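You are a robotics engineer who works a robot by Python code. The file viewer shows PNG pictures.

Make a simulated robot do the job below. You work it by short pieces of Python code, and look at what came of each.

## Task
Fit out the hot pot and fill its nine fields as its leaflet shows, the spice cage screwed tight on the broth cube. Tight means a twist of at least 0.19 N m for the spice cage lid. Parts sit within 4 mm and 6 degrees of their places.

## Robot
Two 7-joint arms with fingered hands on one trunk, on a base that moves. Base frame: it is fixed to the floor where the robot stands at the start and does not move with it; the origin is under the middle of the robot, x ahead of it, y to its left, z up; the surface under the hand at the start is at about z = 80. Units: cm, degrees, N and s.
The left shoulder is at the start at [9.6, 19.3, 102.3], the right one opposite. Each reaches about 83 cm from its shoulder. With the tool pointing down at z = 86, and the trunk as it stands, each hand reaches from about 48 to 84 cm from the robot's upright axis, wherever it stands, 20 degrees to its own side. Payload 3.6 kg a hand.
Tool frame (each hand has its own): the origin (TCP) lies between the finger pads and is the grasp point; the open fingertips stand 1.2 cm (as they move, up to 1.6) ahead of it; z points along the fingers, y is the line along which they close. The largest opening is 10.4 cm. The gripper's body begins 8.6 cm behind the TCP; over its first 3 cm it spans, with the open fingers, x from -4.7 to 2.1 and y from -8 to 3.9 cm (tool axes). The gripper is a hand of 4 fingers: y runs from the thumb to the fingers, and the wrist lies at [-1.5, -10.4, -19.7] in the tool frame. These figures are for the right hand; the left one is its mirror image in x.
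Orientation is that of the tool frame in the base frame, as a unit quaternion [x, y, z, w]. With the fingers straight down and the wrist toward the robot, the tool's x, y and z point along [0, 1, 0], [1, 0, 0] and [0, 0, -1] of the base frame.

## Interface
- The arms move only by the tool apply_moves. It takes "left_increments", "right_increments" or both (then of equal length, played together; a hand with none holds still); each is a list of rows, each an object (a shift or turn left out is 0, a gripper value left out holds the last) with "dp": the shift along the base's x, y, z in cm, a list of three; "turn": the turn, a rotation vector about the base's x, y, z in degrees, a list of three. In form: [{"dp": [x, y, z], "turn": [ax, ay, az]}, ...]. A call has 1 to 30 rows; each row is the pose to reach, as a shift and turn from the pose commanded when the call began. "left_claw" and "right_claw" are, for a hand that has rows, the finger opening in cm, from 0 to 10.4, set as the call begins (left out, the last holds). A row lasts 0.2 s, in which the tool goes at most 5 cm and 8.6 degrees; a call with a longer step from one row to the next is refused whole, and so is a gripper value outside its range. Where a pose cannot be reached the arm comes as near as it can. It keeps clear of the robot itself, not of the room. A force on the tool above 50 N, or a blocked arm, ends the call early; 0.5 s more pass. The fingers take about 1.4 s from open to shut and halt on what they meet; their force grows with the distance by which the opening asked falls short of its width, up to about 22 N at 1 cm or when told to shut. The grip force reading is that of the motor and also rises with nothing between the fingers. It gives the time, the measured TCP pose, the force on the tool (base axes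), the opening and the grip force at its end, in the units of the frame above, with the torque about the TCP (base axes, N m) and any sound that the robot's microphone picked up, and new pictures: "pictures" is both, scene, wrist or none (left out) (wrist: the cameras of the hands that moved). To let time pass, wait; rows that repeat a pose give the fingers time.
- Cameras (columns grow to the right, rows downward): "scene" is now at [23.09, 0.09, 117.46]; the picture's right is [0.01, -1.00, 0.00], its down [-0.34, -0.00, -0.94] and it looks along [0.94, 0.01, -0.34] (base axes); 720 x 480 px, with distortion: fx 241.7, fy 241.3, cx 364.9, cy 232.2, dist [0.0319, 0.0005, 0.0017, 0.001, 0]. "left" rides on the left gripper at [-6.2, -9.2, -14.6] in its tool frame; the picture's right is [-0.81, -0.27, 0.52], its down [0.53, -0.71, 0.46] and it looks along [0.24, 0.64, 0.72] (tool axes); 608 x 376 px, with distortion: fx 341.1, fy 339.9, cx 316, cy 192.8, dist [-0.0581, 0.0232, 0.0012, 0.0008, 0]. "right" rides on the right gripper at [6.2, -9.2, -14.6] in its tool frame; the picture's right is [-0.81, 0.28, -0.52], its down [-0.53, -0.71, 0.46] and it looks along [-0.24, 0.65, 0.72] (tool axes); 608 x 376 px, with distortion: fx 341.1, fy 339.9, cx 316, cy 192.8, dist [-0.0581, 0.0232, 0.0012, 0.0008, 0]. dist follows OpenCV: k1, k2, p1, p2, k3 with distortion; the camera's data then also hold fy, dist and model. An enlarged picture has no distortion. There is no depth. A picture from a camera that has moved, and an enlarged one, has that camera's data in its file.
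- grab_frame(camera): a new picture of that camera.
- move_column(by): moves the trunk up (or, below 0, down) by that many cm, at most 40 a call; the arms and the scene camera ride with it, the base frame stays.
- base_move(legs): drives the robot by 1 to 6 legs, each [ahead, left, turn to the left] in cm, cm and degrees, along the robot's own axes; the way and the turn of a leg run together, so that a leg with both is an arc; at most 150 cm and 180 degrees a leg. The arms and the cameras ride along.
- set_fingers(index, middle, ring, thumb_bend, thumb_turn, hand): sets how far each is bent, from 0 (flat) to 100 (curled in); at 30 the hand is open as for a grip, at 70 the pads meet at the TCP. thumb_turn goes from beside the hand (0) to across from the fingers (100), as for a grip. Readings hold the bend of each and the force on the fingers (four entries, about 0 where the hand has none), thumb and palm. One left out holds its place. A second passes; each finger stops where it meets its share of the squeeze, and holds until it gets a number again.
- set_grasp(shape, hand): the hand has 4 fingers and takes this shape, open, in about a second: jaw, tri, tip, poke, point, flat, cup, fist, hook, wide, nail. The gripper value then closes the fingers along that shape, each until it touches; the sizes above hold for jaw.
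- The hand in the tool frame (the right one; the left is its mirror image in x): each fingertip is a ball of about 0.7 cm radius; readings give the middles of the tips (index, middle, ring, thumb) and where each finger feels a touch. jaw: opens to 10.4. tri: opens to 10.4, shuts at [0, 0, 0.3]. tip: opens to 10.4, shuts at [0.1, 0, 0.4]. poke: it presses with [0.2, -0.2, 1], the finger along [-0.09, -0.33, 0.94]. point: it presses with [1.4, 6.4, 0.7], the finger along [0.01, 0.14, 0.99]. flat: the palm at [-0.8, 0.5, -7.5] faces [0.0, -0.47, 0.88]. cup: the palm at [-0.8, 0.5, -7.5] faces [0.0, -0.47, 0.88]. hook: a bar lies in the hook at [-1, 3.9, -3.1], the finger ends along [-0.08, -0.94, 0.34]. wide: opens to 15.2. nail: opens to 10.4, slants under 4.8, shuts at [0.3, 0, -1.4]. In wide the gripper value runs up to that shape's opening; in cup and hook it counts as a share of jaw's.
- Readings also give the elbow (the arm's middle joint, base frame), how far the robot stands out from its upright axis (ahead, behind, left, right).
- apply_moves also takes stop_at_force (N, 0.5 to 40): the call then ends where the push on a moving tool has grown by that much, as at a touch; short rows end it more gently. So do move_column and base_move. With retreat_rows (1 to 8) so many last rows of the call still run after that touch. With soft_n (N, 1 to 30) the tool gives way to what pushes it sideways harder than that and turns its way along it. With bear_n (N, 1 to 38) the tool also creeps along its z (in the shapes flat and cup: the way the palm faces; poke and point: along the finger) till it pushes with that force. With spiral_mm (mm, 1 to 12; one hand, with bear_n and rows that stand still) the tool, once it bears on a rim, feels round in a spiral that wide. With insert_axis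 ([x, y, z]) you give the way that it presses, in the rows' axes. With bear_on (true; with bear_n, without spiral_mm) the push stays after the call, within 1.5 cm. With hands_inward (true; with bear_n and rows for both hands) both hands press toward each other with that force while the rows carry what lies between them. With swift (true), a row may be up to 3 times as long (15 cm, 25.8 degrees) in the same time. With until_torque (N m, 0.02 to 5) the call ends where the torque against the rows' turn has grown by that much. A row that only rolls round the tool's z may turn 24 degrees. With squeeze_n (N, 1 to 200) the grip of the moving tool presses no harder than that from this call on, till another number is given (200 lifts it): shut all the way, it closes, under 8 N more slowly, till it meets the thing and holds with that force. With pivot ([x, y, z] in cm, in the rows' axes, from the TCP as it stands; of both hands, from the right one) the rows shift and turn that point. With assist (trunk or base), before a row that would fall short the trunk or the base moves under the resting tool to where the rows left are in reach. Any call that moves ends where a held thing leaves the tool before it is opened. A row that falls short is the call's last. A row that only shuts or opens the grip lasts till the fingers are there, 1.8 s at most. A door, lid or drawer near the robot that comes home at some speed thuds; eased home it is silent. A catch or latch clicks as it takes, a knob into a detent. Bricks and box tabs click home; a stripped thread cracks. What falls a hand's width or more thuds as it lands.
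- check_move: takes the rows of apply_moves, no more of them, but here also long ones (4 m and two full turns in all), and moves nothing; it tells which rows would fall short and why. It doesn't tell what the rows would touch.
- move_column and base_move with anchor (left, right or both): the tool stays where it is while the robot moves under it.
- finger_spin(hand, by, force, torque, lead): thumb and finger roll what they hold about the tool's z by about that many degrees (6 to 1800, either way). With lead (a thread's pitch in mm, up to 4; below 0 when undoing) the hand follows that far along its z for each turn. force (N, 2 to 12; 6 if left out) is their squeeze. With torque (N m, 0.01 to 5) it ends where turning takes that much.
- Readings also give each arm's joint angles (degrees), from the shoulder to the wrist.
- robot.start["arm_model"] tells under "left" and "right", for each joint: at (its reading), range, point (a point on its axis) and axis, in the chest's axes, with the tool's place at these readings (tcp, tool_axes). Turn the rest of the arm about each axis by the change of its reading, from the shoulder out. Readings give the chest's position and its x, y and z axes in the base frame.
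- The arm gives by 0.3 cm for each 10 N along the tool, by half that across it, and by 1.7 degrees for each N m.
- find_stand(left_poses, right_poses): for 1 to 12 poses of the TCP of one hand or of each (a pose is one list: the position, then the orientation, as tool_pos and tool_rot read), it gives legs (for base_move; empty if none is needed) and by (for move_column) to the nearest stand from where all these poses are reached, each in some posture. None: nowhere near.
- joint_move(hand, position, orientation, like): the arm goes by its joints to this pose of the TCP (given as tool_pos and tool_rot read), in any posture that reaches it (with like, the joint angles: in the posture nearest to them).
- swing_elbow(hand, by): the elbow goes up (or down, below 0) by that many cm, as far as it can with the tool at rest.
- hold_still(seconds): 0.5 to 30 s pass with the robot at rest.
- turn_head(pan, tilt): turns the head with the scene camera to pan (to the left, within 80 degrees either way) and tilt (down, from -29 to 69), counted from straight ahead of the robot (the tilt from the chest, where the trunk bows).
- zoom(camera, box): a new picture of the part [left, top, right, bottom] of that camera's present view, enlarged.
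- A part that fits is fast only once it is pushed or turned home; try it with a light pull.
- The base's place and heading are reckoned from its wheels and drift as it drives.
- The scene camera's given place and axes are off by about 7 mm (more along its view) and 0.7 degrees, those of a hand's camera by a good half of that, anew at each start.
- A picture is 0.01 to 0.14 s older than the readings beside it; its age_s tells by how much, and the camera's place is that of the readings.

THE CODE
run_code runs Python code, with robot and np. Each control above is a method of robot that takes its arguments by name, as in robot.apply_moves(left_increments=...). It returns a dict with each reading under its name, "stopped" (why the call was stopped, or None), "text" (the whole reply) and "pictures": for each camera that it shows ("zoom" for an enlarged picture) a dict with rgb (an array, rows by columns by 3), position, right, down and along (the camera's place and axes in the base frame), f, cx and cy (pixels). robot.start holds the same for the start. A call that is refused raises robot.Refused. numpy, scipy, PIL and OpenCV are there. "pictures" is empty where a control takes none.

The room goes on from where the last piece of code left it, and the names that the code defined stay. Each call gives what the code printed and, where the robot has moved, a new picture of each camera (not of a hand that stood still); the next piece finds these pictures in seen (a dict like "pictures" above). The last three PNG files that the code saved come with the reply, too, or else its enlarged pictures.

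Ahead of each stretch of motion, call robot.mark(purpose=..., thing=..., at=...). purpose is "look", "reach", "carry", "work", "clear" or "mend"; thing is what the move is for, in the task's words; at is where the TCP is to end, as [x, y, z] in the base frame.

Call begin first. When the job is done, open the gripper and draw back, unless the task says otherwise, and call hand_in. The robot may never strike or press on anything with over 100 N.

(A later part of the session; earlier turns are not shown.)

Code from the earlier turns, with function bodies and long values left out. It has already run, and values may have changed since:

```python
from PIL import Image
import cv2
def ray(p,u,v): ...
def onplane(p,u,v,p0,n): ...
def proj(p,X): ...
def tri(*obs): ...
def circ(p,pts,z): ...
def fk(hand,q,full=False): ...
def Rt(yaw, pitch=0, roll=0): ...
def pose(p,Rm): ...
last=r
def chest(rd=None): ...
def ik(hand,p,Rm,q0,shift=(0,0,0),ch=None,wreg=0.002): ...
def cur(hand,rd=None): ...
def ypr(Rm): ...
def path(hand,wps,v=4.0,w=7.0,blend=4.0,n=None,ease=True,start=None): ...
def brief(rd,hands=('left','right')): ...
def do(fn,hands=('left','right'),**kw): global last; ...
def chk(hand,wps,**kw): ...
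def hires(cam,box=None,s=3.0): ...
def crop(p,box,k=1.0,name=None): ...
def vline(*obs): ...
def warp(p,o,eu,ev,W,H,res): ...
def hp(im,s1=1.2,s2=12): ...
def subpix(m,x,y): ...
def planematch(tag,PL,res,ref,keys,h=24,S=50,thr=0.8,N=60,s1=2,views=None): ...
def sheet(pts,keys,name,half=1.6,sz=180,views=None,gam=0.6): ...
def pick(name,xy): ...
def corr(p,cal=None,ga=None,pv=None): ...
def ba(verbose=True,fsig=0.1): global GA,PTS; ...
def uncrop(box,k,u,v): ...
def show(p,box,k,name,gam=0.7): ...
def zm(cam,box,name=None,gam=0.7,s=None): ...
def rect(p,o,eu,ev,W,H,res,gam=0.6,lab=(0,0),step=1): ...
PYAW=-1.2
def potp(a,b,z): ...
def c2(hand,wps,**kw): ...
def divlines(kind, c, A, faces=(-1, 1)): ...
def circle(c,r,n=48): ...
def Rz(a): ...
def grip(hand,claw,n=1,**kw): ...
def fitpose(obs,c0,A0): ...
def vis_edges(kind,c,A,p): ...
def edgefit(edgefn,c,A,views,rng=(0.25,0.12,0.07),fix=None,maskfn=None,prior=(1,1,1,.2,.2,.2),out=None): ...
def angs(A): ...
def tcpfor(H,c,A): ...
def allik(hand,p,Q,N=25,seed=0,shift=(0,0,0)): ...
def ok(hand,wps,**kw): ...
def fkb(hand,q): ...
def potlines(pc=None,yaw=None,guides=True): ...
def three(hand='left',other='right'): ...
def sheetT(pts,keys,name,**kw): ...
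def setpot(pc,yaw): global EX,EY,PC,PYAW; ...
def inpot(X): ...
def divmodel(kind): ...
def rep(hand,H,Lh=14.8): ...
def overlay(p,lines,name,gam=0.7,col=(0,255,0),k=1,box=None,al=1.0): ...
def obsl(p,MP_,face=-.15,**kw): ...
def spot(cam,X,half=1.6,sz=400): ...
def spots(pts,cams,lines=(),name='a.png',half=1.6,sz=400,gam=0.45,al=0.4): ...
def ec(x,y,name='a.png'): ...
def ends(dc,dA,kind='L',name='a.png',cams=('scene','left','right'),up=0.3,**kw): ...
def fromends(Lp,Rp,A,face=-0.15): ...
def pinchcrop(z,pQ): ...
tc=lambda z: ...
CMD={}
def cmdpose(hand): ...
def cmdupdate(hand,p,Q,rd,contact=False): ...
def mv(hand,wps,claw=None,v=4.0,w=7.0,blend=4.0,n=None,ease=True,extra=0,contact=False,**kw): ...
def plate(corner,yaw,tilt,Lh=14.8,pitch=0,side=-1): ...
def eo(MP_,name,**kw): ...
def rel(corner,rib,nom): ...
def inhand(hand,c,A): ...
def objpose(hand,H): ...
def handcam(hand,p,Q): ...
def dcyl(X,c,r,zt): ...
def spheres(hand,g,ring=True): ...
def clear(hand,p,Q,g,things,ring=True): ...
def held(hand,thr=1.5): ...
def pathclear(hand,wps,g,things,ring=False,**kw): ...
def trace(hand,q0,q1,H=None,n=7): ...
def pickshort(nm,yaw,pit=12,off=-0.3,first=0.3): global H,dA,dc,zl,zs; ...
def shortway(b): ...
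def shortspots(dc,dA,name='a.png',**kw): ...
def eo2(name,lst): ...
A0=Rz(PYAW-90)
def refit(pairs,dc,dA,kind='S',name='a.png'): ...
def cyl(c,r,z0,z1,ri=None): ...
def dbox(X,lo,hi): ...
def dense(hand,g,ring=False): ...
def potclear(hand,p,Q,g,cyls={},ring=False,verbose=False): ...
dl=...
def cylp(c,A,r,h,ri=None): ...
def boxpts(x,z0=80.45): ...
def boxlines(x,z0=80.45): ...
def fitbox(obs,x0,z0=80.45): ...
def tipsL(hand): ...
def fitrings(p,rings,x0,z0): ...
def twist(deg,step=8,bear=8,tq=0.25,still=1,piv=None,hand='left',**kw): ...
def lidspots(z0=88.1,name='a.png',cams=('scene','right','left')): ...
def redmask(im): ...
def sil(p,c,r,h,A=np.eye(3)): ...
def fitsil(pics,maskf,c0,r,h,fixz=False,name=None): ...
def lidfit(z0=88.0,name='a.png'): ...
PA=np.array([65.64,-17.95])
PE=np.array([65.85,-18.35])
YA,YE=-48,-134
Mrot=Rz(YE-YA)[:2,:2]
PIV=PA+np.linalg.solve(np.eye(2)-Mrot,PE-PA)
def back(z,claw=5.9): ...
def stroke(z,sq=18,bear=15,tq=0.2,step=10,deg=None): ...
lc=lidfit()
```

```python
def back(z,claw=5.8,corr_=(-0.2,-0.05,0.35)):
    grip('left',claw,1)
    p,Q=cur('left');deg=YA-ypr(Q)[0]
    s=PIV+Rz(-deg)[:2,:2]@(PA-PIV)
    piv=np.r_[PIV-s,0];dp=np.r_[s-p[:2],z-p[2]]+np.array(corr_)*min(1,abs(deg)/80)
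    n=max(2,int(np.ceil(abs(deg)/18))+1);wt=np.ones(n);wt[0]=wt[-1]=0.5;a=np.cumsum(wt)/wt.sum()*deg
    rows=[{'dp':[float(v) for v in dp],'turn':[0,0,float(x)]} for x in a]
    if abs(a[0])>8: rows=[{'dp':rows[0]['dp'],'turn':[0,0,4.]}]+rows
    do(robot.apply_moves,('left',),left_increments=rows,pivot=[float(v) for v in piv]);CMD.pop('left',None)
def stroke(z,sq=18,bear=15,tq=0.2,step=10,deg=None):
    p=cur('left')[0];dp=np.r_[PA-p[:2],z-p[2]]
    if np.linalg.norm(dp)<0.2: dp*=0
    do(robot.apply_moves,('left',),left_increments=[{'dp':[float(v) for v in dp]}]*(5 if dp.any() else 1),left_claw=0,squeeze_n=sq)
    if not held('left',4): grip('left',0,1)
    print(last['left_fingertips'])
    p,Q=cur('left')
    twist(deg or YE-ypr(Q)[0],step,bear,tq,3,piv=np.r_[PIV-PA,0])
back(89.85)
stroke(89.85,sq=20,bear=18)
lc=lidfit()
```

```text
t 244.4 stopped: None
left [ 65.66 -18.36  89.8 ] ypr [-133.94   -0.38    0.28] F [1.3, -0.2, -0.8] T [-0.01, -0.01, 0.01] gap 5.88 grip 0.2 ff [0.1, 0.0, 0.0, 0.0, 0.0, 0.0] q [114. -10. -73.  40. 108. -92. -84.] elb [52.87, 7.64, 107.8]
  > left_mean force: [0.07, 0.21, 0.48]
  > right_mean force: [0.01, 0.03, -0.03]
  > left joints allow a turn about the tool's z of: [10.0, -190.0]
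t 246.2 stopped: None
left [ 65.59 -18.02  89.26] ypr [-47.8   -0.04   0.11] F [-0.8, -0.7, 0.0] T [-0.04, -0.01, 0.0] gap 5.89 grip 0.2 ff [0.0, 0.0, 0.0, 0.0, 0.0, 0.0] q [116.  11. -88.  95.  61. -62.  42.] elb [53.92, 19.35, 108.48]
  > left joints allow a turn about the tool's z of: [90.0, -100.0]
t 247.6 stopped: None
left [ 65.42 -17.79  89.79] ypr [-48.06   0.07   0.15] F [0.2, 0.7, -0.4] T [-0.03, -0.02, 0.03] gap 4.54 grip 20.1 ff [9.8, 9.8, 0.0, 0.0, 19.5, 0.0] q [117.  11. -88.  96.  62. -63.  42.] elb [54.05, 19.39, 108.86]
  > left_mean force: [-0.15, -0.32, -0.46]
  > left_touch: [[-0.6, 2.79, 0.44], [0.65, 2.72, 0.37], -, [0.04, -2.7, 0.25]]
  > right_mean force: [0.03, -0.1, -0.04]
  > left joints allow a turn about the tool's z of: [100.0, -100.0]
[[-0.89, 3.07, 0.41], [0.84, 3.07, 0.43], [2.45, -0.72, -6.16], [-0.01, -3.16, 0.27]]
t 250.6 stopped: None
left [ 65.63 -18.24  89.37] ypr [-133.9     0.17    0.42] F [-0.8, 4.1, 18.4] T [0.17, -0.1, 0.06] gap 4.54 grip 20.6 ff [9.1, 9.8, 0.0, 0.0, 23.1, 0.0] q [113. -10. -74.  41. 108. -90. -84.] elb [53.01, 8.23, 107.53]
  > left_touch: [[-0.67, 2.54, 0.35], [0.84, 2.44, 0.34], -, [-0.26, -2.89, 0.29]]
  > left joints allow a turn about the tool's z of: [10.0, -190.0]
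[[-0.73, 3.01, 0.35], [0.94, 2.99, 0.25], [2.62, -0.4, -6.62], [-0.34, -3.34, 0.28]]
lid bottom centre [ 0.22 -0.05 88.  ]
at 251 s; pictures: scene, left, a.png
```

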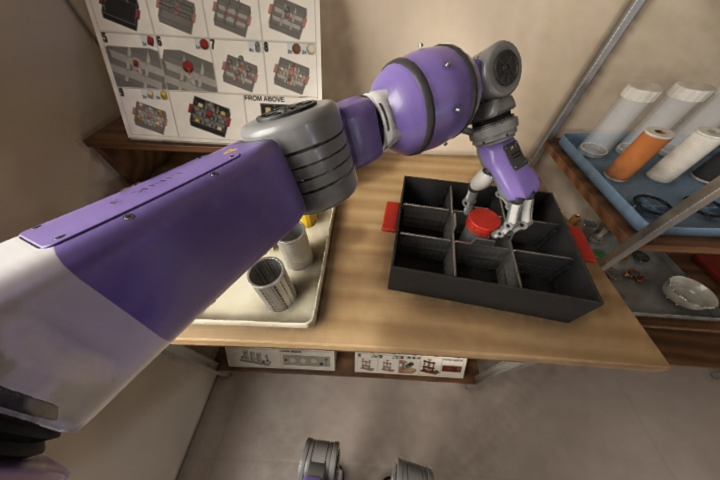

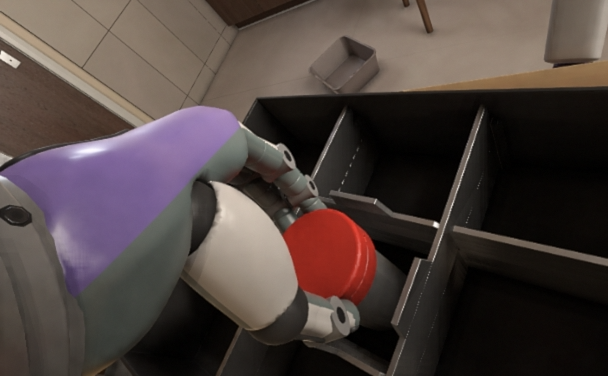

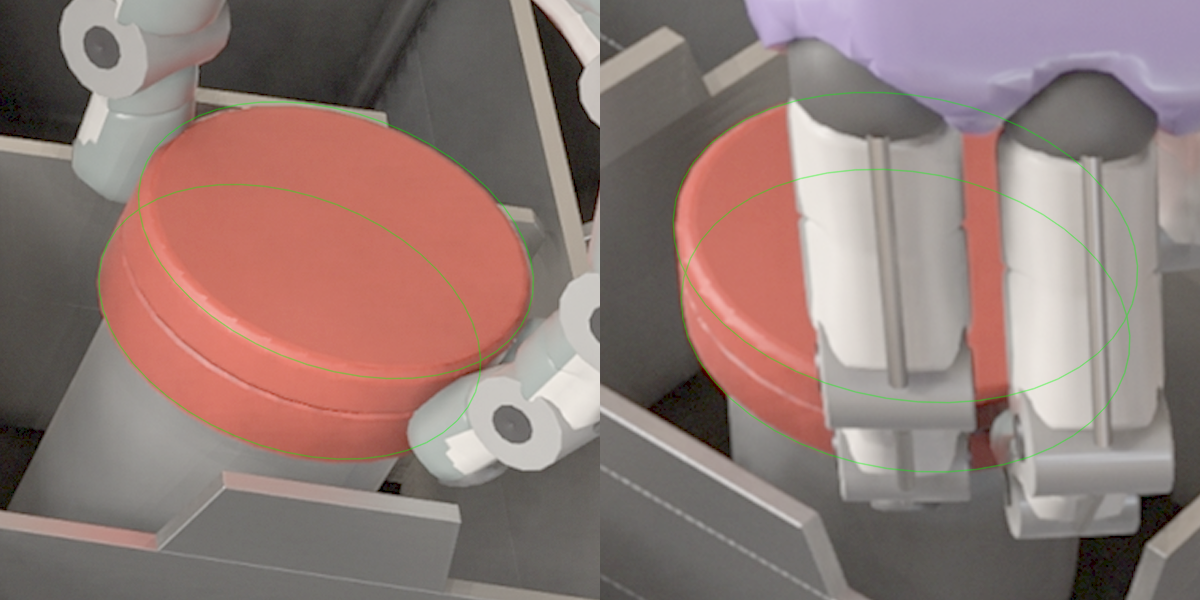

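```python
back(89.75,corr_=(-0.1,0.0,0.8))
stroke(89.75,sq=21,bear=18)
def lidview(name='a.png'):
    ps=[spot(cam,potp(0,0,88.6),5.5,700) for cam in('scene','right')]
    c=fitsil(ps,redmask,potp(0,0,88.0),2.78,1.82);print('lid bottom centre',inpot(c))
    top=[L_[L_[:,2]>87] for L_ in dl]
    Image.fromarray(np.hstack([overlay(p,cylp(c,np.eye(3),2.78,1.82)+dl,None,gam=0.45,al=0.35) for p in ps])).save(name);return c
lc=lidview()
```

```text
t 253.0 stopped: None
left [ 65.8  -18.41  89.37] ypr [-133.9     0.13    0.32] F [0.2, 0.5, -0.2] T [0.01, -0.01, 0.0] gap 5.94 grip 0.0 ff [0.0, 0.0, 0.0, 0.0, 0.1, 0.0] q [113. -10. -74.  40. 108. -91. -84.] elb [52.82, 7.72, 107.87]
  > left_mean force: [-0.1, 0.02, 0.28]
  > right_mean force: [0.11, -0.05, 0.05]
  > left joints allow a turn about the tool's z of: [10.0, -190.0]
t 254.8 stopped: None
left [ 65.57 -17.9   89.53] ypr [-48.27  -0.15   0.07] F [0.0, 0.6, -0.3] T [-0.03, 0.01, 0.04] gap 5.91 grip 0.1 ff [0.0, 0.3, 0.0, 0.0, 0.0, 0.1] q [118.  12. -89.  96.  62. -62.  42.] elb [54.1, 19.39, 109.06]
  > left joints allow a turn about the tool's z of: [100.0, -100.0]
t 256.2 stopped: None
left [ 65.51 -17.81  89.66] ypr [-47.91  -0.04   0.11] F [-0.1, -0.4, 0.8] T [-0.01, -0.02, 0.02] gap 4.52 grip 20.9 ff [10.2, 10.3, 0.0, 0.0, 20.7, 0.0] q [118.  12. -88.  96.  62. -62.  42.] elb [54.04, 19.63, 109.25]
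  > left_mean force: [0.1, 0.3, 0.04]
  > left_touch: [[-0.7, 2.4, 0.46], [0.88, 2.65, 0.44], -, [-0.01, -2.66, 0.3]]
  > right_mean force: [-0.05, -0.05, 0.06]
  > left joints allow a turn about the tool's z of: [100.0, -100.0]
[[-0.95, 2.77, 0.4], [0.87, 3.18, 0.35], [2.55, -0.73, -6.01], [-0.01, -3.27, 0.36]]
t 259.4 stopped: None
left [ 65.85 -18.16  89.31] ypr [-134.05    0.19    0.17] F [0.5, 4.9, 18.1] T [0.1, -0.08, 0.05] gap 4.39 grip 21.0 ff [9.5, 10.4, 0.1, 0.1, 24.2, 0.1] q [114. -10. -74.  40. 108. -91. -84.] elb [53.01, 7.86, 107.66]
  > left_touch: [[-0.78, 2.16, 0.48], [0.88, 2.46, 0.31], -, [-0.16, -2.95, 0.33]]
  > left joints allow a turn about the tool's z of: [10.0, -190.0]
[[-0.91, 2.74, 0.38], [0.93, 2.86, 0.37], [2.49, -0.52, -6.45], [-0.16, -3.29, 0.28]]
lid bottom centre [ 0.87 -0.23 87.93]
at 259 s; pictures: scene, a.png
```

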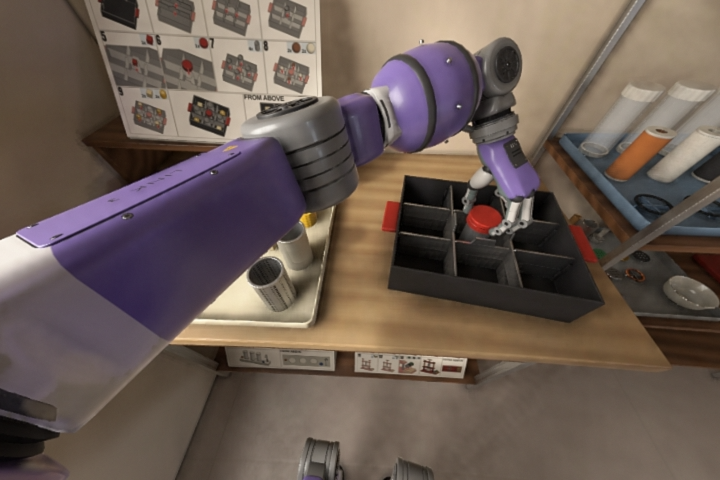

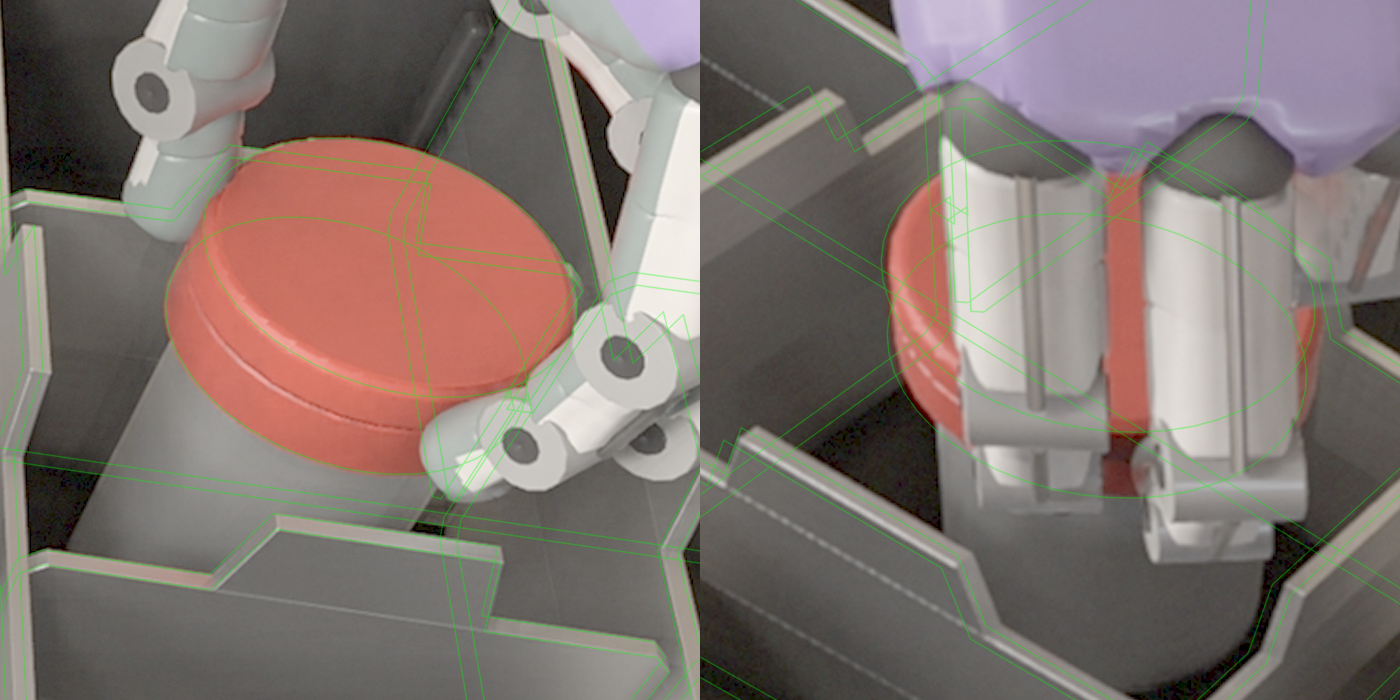

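```python
def stripshift(p,rng=24):
    # shift (px) that brings the model's divider tops onto the bright strips
    M=np.zeros(p['rgb'].shape[:2],np.uint8)
    for kind,cs,A in(('S',[potp(0,5*s,80.63) for s in(-1,1)],A0),('L',[potp(4*s,0,80.63) for s in(-1,1)],Rz(PYAW))):
        for c in cs:
            segs=[(-1.6,1.6,8.2)]+([(2,11.8,6.6),(-11.8,-2,6.6)] if kind=='S' else [(2,4.4,6.6),(-4.4,-2,6.6),(5.6,14.2,6.6),(-14.2,-5.6,6.6)])
            for y0,y1,z in segs:
                X=c+np.array([[-.15,y0,z],[.15,y0,z],[.15,y1,z],[-.15,y1,z]])@A.T
                if ((X-p['position'])@p['along']).min()>2: cv2.fillConvexPoly(M,np.round(proj(p,X)*16).astype(np.int32),255,cv2.LINE_AA,4)
    k=p['f']/np.linalg.norm(potp(0,0,88)-p['position'])
    g=np.log(p['rgb'].astype(np.float32).mean(2)+8);hp=np.clip(cv2.GaussianBlur(g,(0,0),k*0.03)-cv2.GaussianBlur(g,(0,0),k*0.2),-0.15,0.15)
    m=M.astype(np.float32)/255;m=m-cv2.GaussianBlur(m,(0,0),k*0.2)
    r=cv2.matchTemplate(cv2.copyMakeBorder(hp,rng,rng,rng,rng,cv2.BORDER_CONSTANT,0),m,cv2.TM_CCORR)
    j,i=np.unravel_index(r.argmax(),r.shape);return np.array([i-rng,j-rng]),k
def calspot(cam,X,half=7,sz=840):
    p=dict(spot(cam,X,half,sz));d,k=stripshift(p,int(0.5*sz/2/half*1.2));p['cx']+=d[0];p['cy']+=d[1];print(cam,'shift cm',np.round(d/k,2));return p
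def lidview(name='a.png',cams=('scene','right','left')):
    ps=[calspot(cam,potp(0,0,87.5),6.5,650) for cam in cams]
    c=fitsil(ps,redmask,potp(0.2,0,88.0),2.78,1.82);print('lid bottom centre',inpot(c))
    Image.fromarray(np.hstack([overlay(p,cylp(c,np.eye(3),2.78,1.82)+cylp(np.r_[c[:2],80.62],np.eye(3),2.3,4)+dl,None,gam=0.45,al=0.35) for p in ps])).save(name);return c,ps
lc,ps=lidview()
```

```text
scene shift cm [0.13 0.02]
right shift cm [0.27 0.02]
left shift cm [-0.6  -0.08]
lid bottom centre [ 0.83 -0.09 87.98]
at 259 s; pictures: a.png
```

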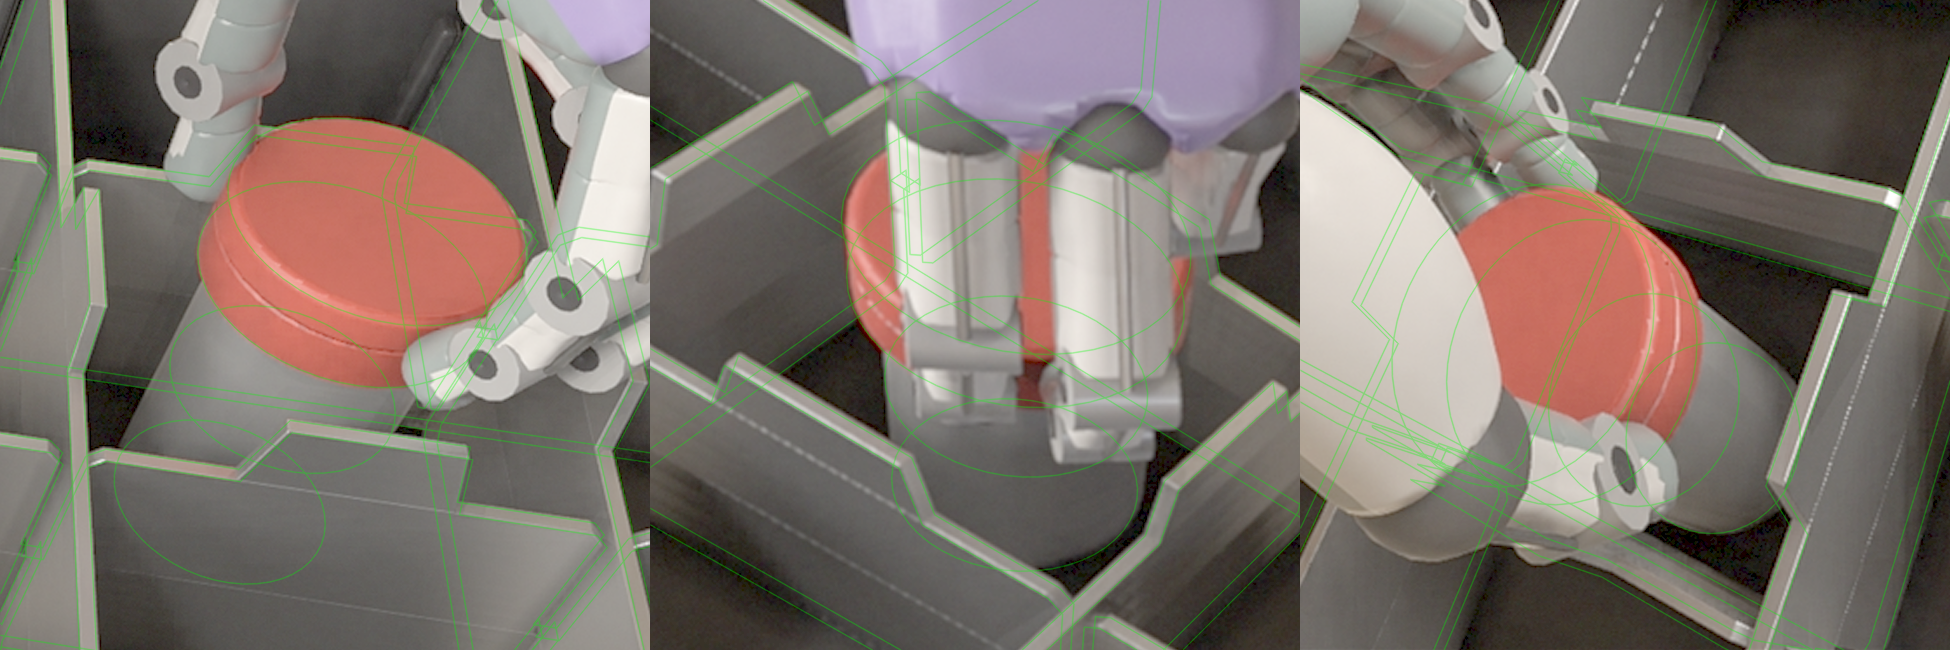

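```python
robot.mark(purpose='mend',thing='spice cage',at=list(potp(0,0,89.8)))
rows=[{'dp':[0,0,0.35]},{'dp':[0,0,0.7]},{'dp':[-0.1,0,1.0]},{'dp':[-0.3,0,1.2]},{'dp':[-0.45,0,1.25]},{'dp':[-0.45,0,1.25]}]
do(robot.apply_moves,('left',),left_increments=rows);CMD.pop('left',None);print(last['left_fingertips'])
lc,ps=lidview()
```

```text
t 260.6 stopped: None
left [ 65.28 -18.27  89.6 ] ypr [-134.31    0.      0.  ] F [-0.3, 0.2, 0.1] T [-0.02, -0.01, 0.03] gap 4.31 grip 20.5 ff [9.7, 10.5, 0.1, 0.0, 20.3, 0.1] q [116.  -8. -82.  43. 117. -88. -84.] elb [53.14, 8.44, 108.8]
  > left_touch: [[-0.73, 2.29, 0.44], [0.87, 2.57, 0.36], -, [-0.16, -2.82, 0.34]]
  > left joints allow a turn about the tool's z of: [10.0, -180.0]
[[-0.91, 2.74, 0.38], [0.88, 2.95, 0.29], [2.5, -0.35, -6.59], [-0.16, -3.29, 0.28]]
scene shift cm [0.11 0.02]
right shift cm [0.  0.1]
left shift cm [-0.61 -0.2 ]
lid bottom centre [ 0.27 -0.3  88.15]
at 261 s; pictures: scene, left, a.png
```

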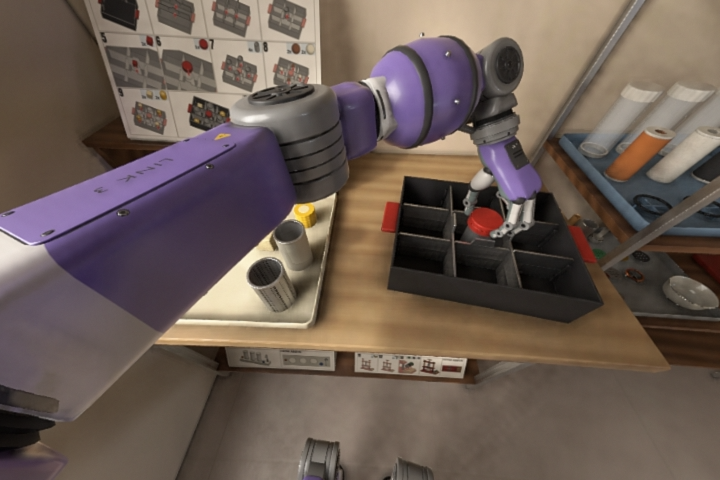

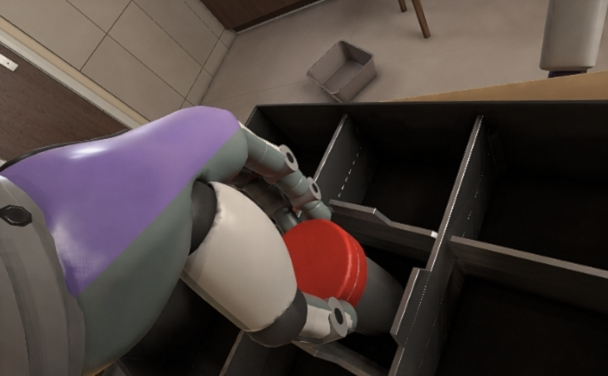

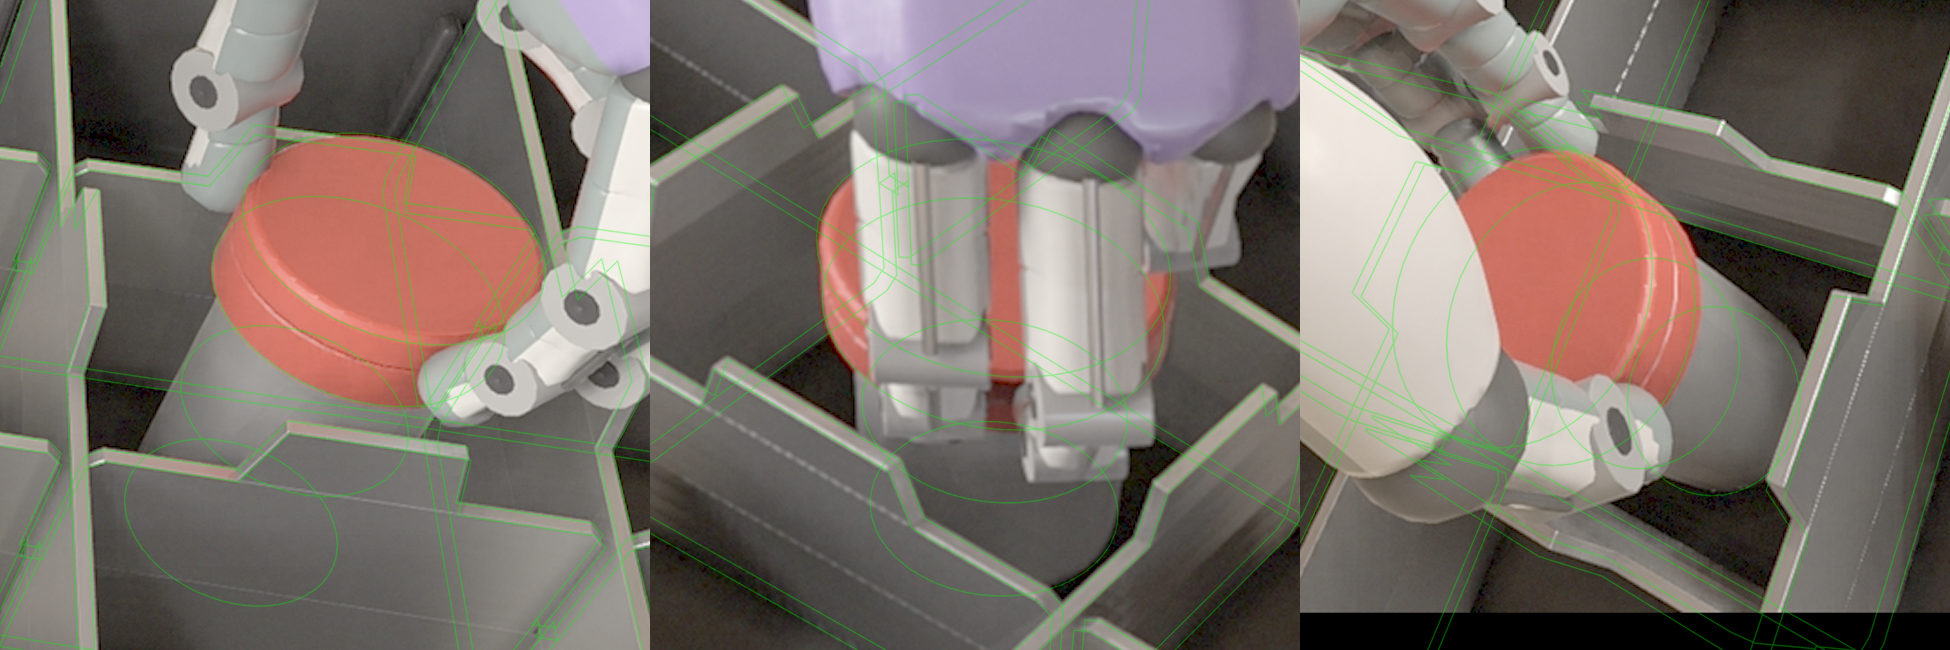

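```python
p,Q=cur('left')
rows=[{'dp':[-0.14,0.15,0]},{'dp':[-0.27,0.3,-0.05]},{'dp':[-0.27,0.3,-0.22]}]
do(robot.apply_moves,('left',),left_increments=rows)
grip('left',5.9,1);CMD.pop('left',None)
p,Q=cur('left')
tg=np.r_[PA,91.0]
w=[(np.r_[(p[:2]+PA)/2,90.9],Rt(-105)),(tg,Rt(-50)),(tg,Rt(40))]
print(ok('left',w))
lc,ps=lidview()
```

```text
t 261.5 stopped: None
left [ 64.9  -17.74  89.59] ypr [-134.16    0.      0.  ] F [-0.1, 0.1, 0.3] T [-0.03, -0.03, -0.01] gap 4.27 grip 21.4 ff [9.6, 10.7, 0.1, 0.1, 20.4, 0.1] q [116.  -7. -82.  46. 116. -87. -82.] elb [53.26, 9.58, 108.86]
  > left_touch: [[-0.81, 2.39, 0.43], [0.85, 2.57, 0.39], -, [-0.17, -2.75, 0.25]]
  > left joints allow a turn about the tool's z of: [10.0, -190.0]
t 263.0 stopped: None
left [ 64.87 -17.77  89.59] ypr [-134.31   -0.04   -0.11] F [-0.1, 0.0, -0.5] T [-0.02, -0.03, 0.0] gap 6.04 grip 0.1 ff [0.0, 0.1, 0.0, 0.0, 0.0, 0.1] q [116.  -7. -82.  46. 116. -87. -82.] elb [53.26, 9.58, 108.86]
  > left_mean force: [0.61, 0.13, 0.23]
  > right_mean force: [0.06, 0.11, -0.23]
  > left joints allow a turn about the tool's z of: [10.0, -190.0]
OK
scene shift cm [ 0.09 -0.02]
right shift cm [0.02 0.05]
left shift cm [-0.61 -0.16]
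lid bottom centre [-0.07  0.13 88.01]
at 263 s; pictures: scene, left, a.png
```

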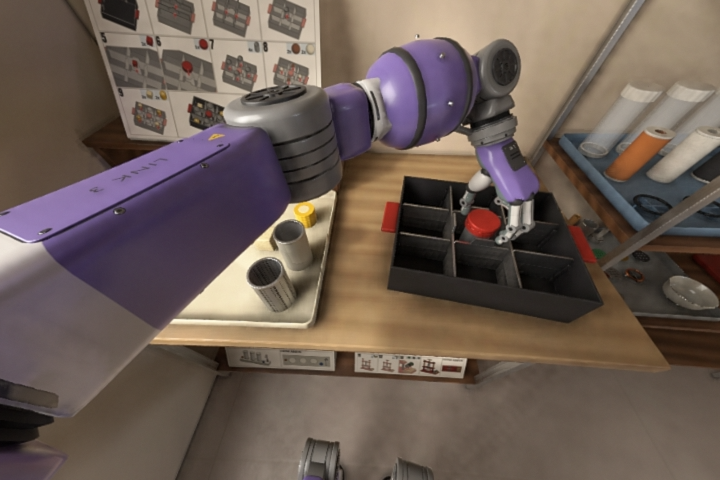

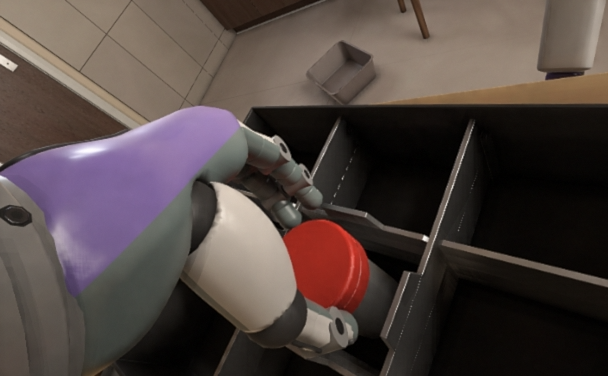

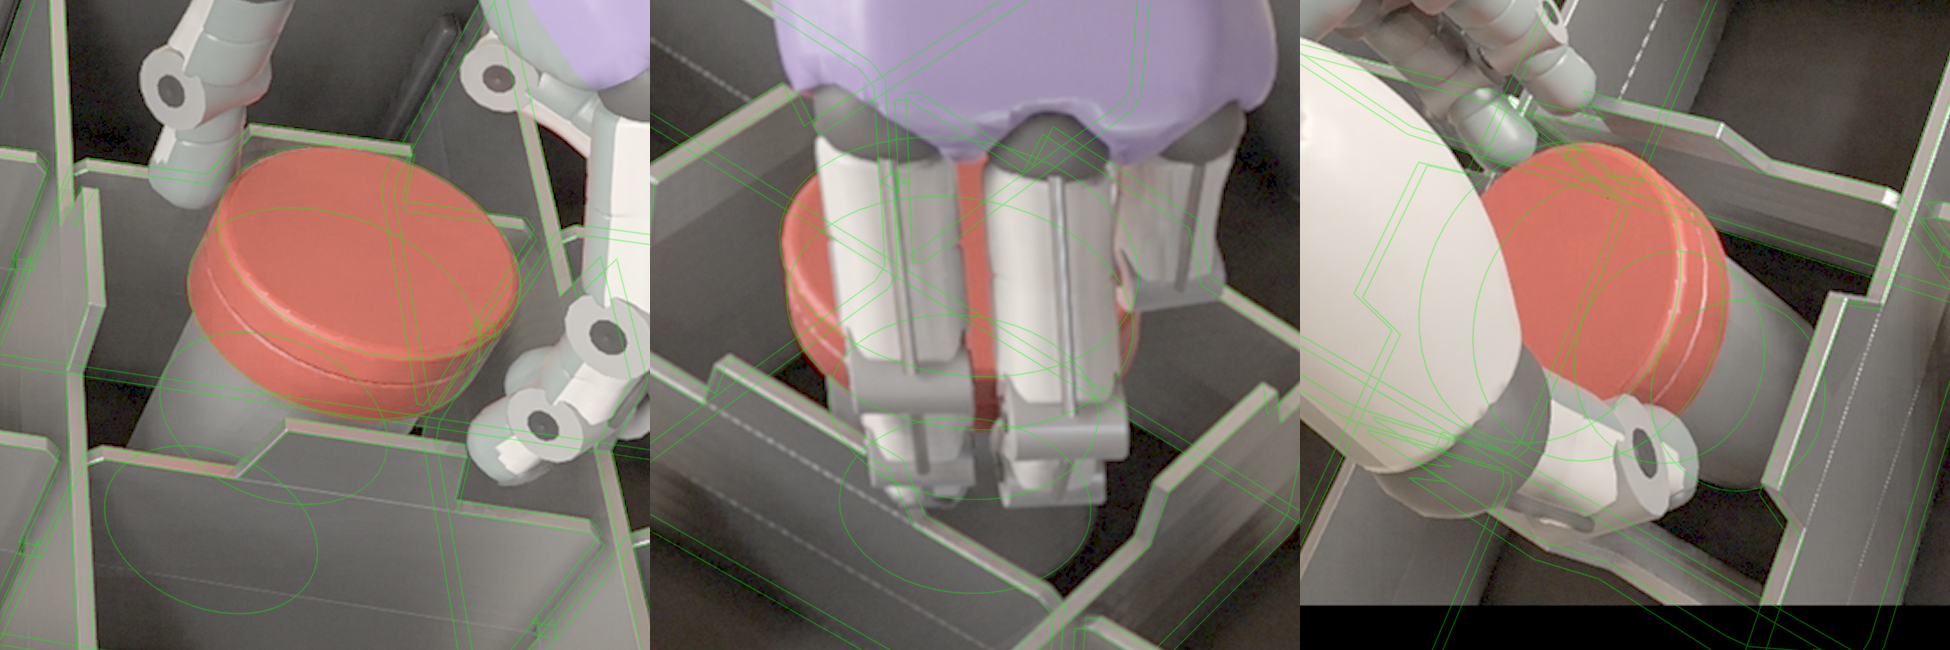

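```python
robot.mark(purpose='work',thing='spice cage lid',at=list(potp(0,0,90.4)))
def windback(yaw,z=91.1,xy=None,claw=None):
    p,Q=cur('left');xy=PA if xy is None else xy
    deg=yaw-ypr(Q)[0];dp=np.r_[xy-p[:2],z-p[2]];f=lambda v:[float(x) for x in v]
    rows=[{'dp':f(dp*[0,0,0.5]),'turn':[0,0,1.]},{'dp':f(dp*[.5,.5,1]),'turn':[0,0,6.]},{'dp':f(dp),'turn':[0,0,14.]}]
    n=int(np.ceil((deg-14)/20))+1;wt=np.ones(n);wt[0]=0.7;wt[-1]=0.4
    rows+=[{'dp':f(dp),'turn':[0,0,float(a)]} for a in 14+np.cumsum(wt)/wt.sum()*(deg-14)]
    kw={'left_claw':claw} if claw else {}
    do(robot.apply_moves,('left',),left_increments=rows,**kw);CMD.pop('left',None)
windback(40)
lc,ps=lidview()
def lidintool(ps,lc):
    # lid centre in the tool frame, from the hand's own camera (calibrated shift removed)
    p=ps[2];p0=spot('left',potp(0,0,87.5),6.5,650);X=lc+[0,0,1.82];uv=proj(p,X)[0];d=np.linalg.norm(X-p['position'])
    o,r=ray(p0,*uv) if isinstance(ray(p0,*uv),tuple) else (p0['position'],ray(p0,*uv))
    Y=o+r/np.linalg.norm(r)*d;pt,Q=cur('left');print('lid top by hand cam, rel TCP (base)',Y-pt,'tool',Q.T@(Y-pt));return Y
Y=lidintool(ps,lc);print(last['left_fingertips'])
```

```text
t 266.1 stopped: None
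left [ 65.85 -18.04  90.83] ypr [40.2   0.1  -0.05] F [-0.3, 0.0, 0.4] T [0.01, 0.02, 0.03] gap 5.93 grip 0.0 ff [0.1, 0.1, 0.0, 0.0, 0.0, 0.0] q [ 124.  -16.  -95.   70.   64. -107.  123.] elb [52.08, 4.69, 112.62]
  > left joints allow a turn about the tool's z of: [180.0, -10.0]
scene shift cm [0.09 0.  ]
right shift cm [0.02 0.05]
left shift cm [0.08 0.08]
lid bottom centre [-0.07  0.1  88.  ]
lid top by hand cam, rel TCP (base) [-0.4   0.18 -1.06] tool [ 0.4  -0.18  1.06]
[[-0.92, 3.62, 0.37], [0.86, 3.69, 0.44], [2.47, -0.77, -5.66], [0.0, -3.66, 0.3]]
at 266 s; pictures: scene, left, a.png
```

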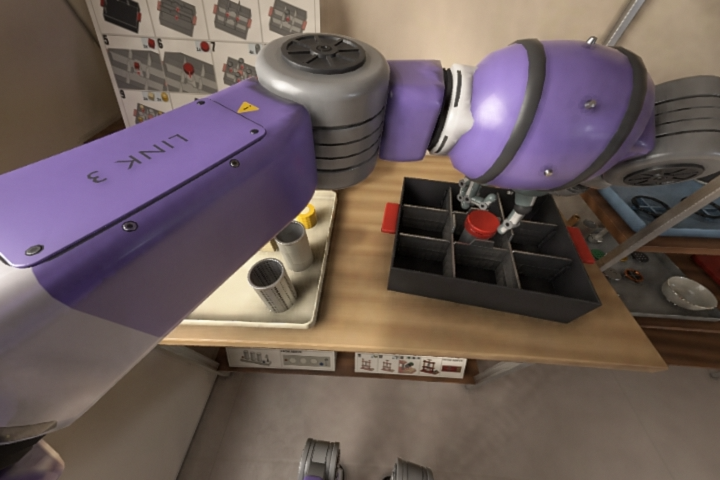

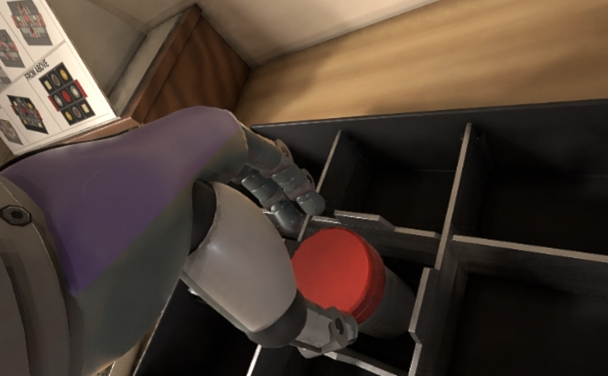

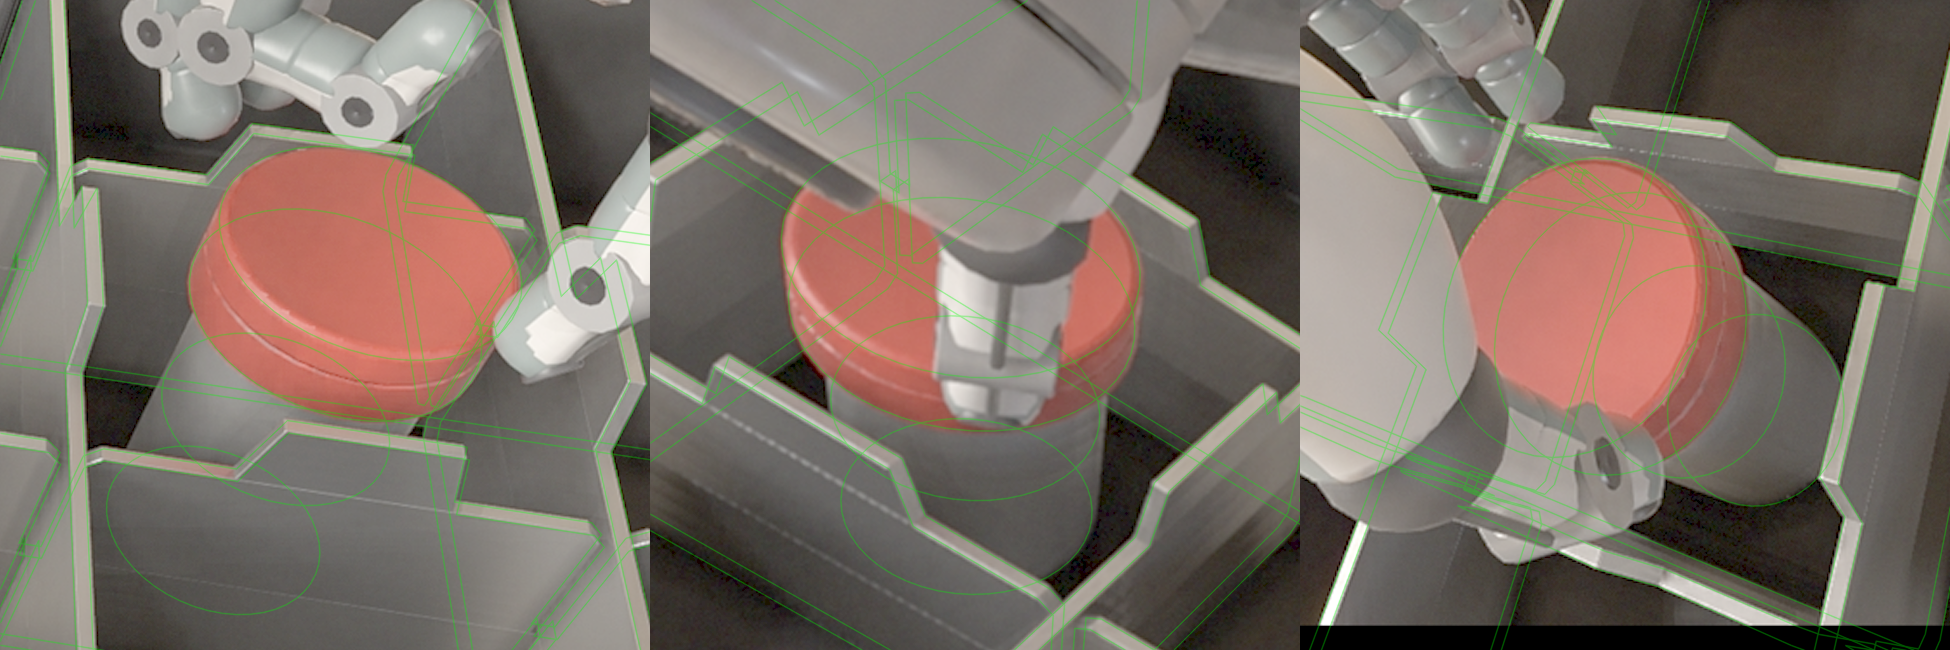

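```python
def circum(hand='left'):
    t=np.array(last[hand+'_fingertips'])[[0,1,3]];A=2*(t[1:,:2]-t[0,:2]);b=(t[1:,:2]**2).sum(1)-(t[0,:2]**2).sum()
    c=np.linalg.solve(A,b);return c,np.linalg.norm(t[0,:2]-c),t[:,2].mean()
dp=[-0.36,0.14,-0.4]
do(robot.apply_moves,('left',),left_increments=[{'dp':[x/2 for x in dp]},{'dp':dp},{'dp':dp}],left_claw=5.5)
grip('left',0,1,squeeze_n=10);print(last['left_fingertips'],circum())
lc,ps=lidview();Y=lidintool(ps,lc)
```

```text
t 267.1 stopped: None
left [ 65.51 -18.15  90.61] ypr [39.95  0.    0.  ] F [0.1, -0.2, -0.5] T [-0.04, 0.01, -0.03] gap 5.51 grip 0.0 ff [0.0, 0.0, 0.1, 0.0, 0.0, 0.0] q [ 124.  -16.  -95.   72.   64. -107.  124.] elb [52.03, 4.94, 112.45]
  > left joints allow a turn about the tool's z of: [180.0, -10.0]
t 268.2 stopped: None
left [ 65.65 -18.05  90.6 ] ypr [39.95 -0.05 -0.1 ] F [-0.5, -0.7, 1.9] T [-0.05, 0.06, 0.0] gap 4.3 grip 5.6 ff [0.5, 1.6, 0.0, 0.1, 2.9, 0.1] q [ 124.  -16.  -95.   72.   64. -107.  124.] elb [52.03, 4.94, 112.45]
  > left_mean force: [-0.07, 0.02, 0.64]
  > left_touch: [[-0.87, 2.38, 0.84], [0.52, 2.58, 1.12], -, [0.04, -2.71, 0.9]]
  > right_mean force: [0.09, 0.09, 0.07]
  > left joints allow a turn about the tool's z of: [180.0, -10.0]
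[[-0.9, 2.69, 0.29], [0.93, 2.82, 0.36], [2.47, -0.76, -5.79], [0.02, -2.79, 0.28]] (array([0.21, 0.06]), np.float64(2.8546472301468513), np.float64(0.31))
scene shift cm [ 0.09 -0.02]
right shift cm [0.   0.02]
left shift cm [0.02 0.1 ]
lid bottom centre [-0.1   0.04 87.96]
lid top by hand cam, rel TCP (base) [-0.26  0.18 -0.86] tool [ 0.3  -0.09  0.86]
at 268 s; pictures: scene, left, a.png
```

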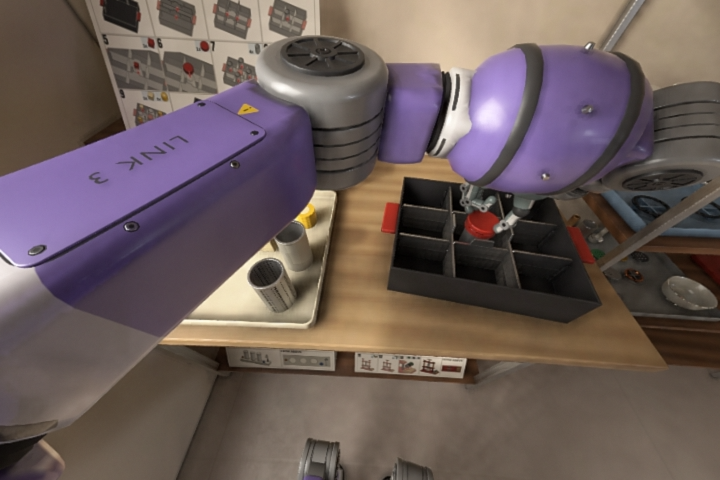

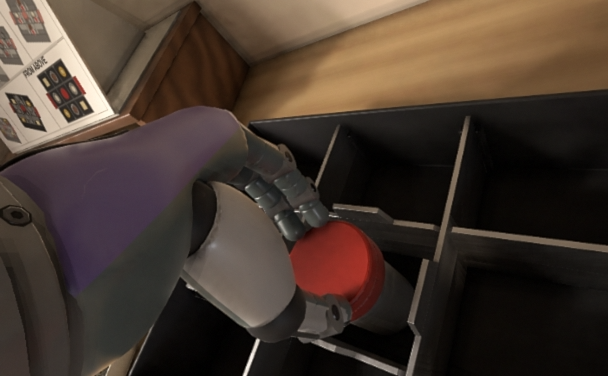

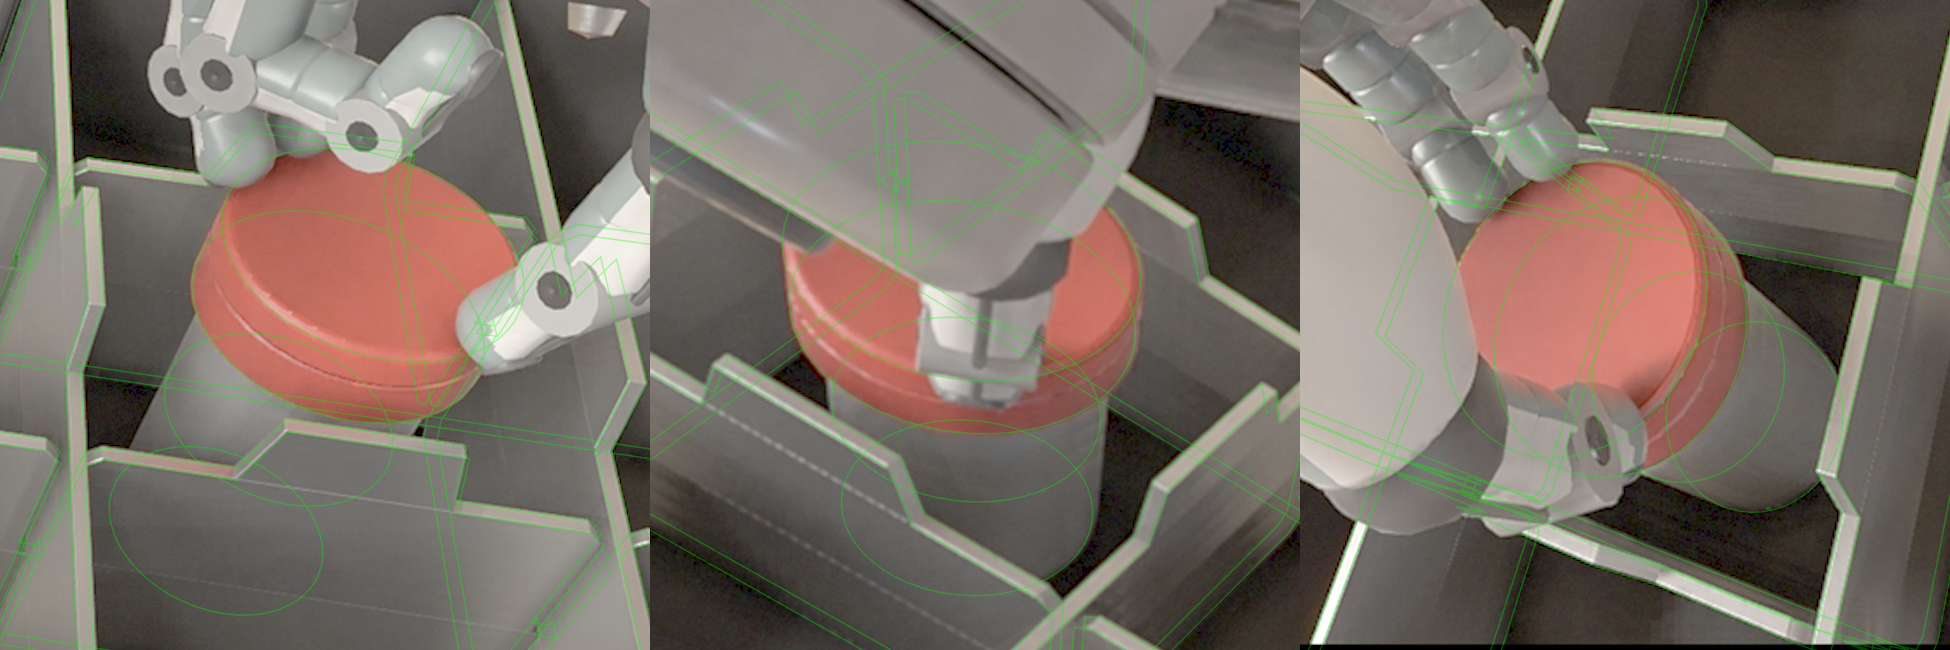

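```python
twist(-160,10,12,0.13,3,piv=[-0.2,0.15,0],soft_n=2,left_claw=3.9)
print(circum())
lc,ps=lidview();Y=lidintool(ps,lc)
```

```text
t 273.1 stopped: None
left [ 65.02 -18.    90.54] ypr [-119.55    0.33   -0.09] F [0.5, -2.9, 12.3] T [0.03, 0.0, 0.02] gap 4.04 grip 3.3 ff [3.5, 2.8, 0.0, 0.0, 8.9, 0.0] q [114.  -0. -78.  58. 110. -78. -64.] elb [53.78, 12.88, 107.8]
  > left_touch: [[-0.86, 2.39, 0.91], [0.57, 2.59, 1.0], -, [-0.02, -2.74, 0.95]]
  > left joints allow a turn about the tool's z of: [30.0, -180.0]
[[-0.85, 2.61, 0.41], [0.93, 2.82, 0.36], [2.5, -0.55, -6.29], [-0.15, -2.65, 0.24]]
(array([0.35, 0.09]), np.float64(2.7881074622703514), np.float64(0.33666666666666667))
scene shift cm [0.09 0.  ]
right shift cm [0.12 0.05]
left shift cm [-0.39 -0.31]
lid bottom centre [-0.39  0.18 87.85]
lid top by hand cam, rel TCP (base) [ 0.14 -0.06 -0.62] tool [ 0.15 -0.01  0.62]
at 273 s; pictures: scene, left, a.png
```

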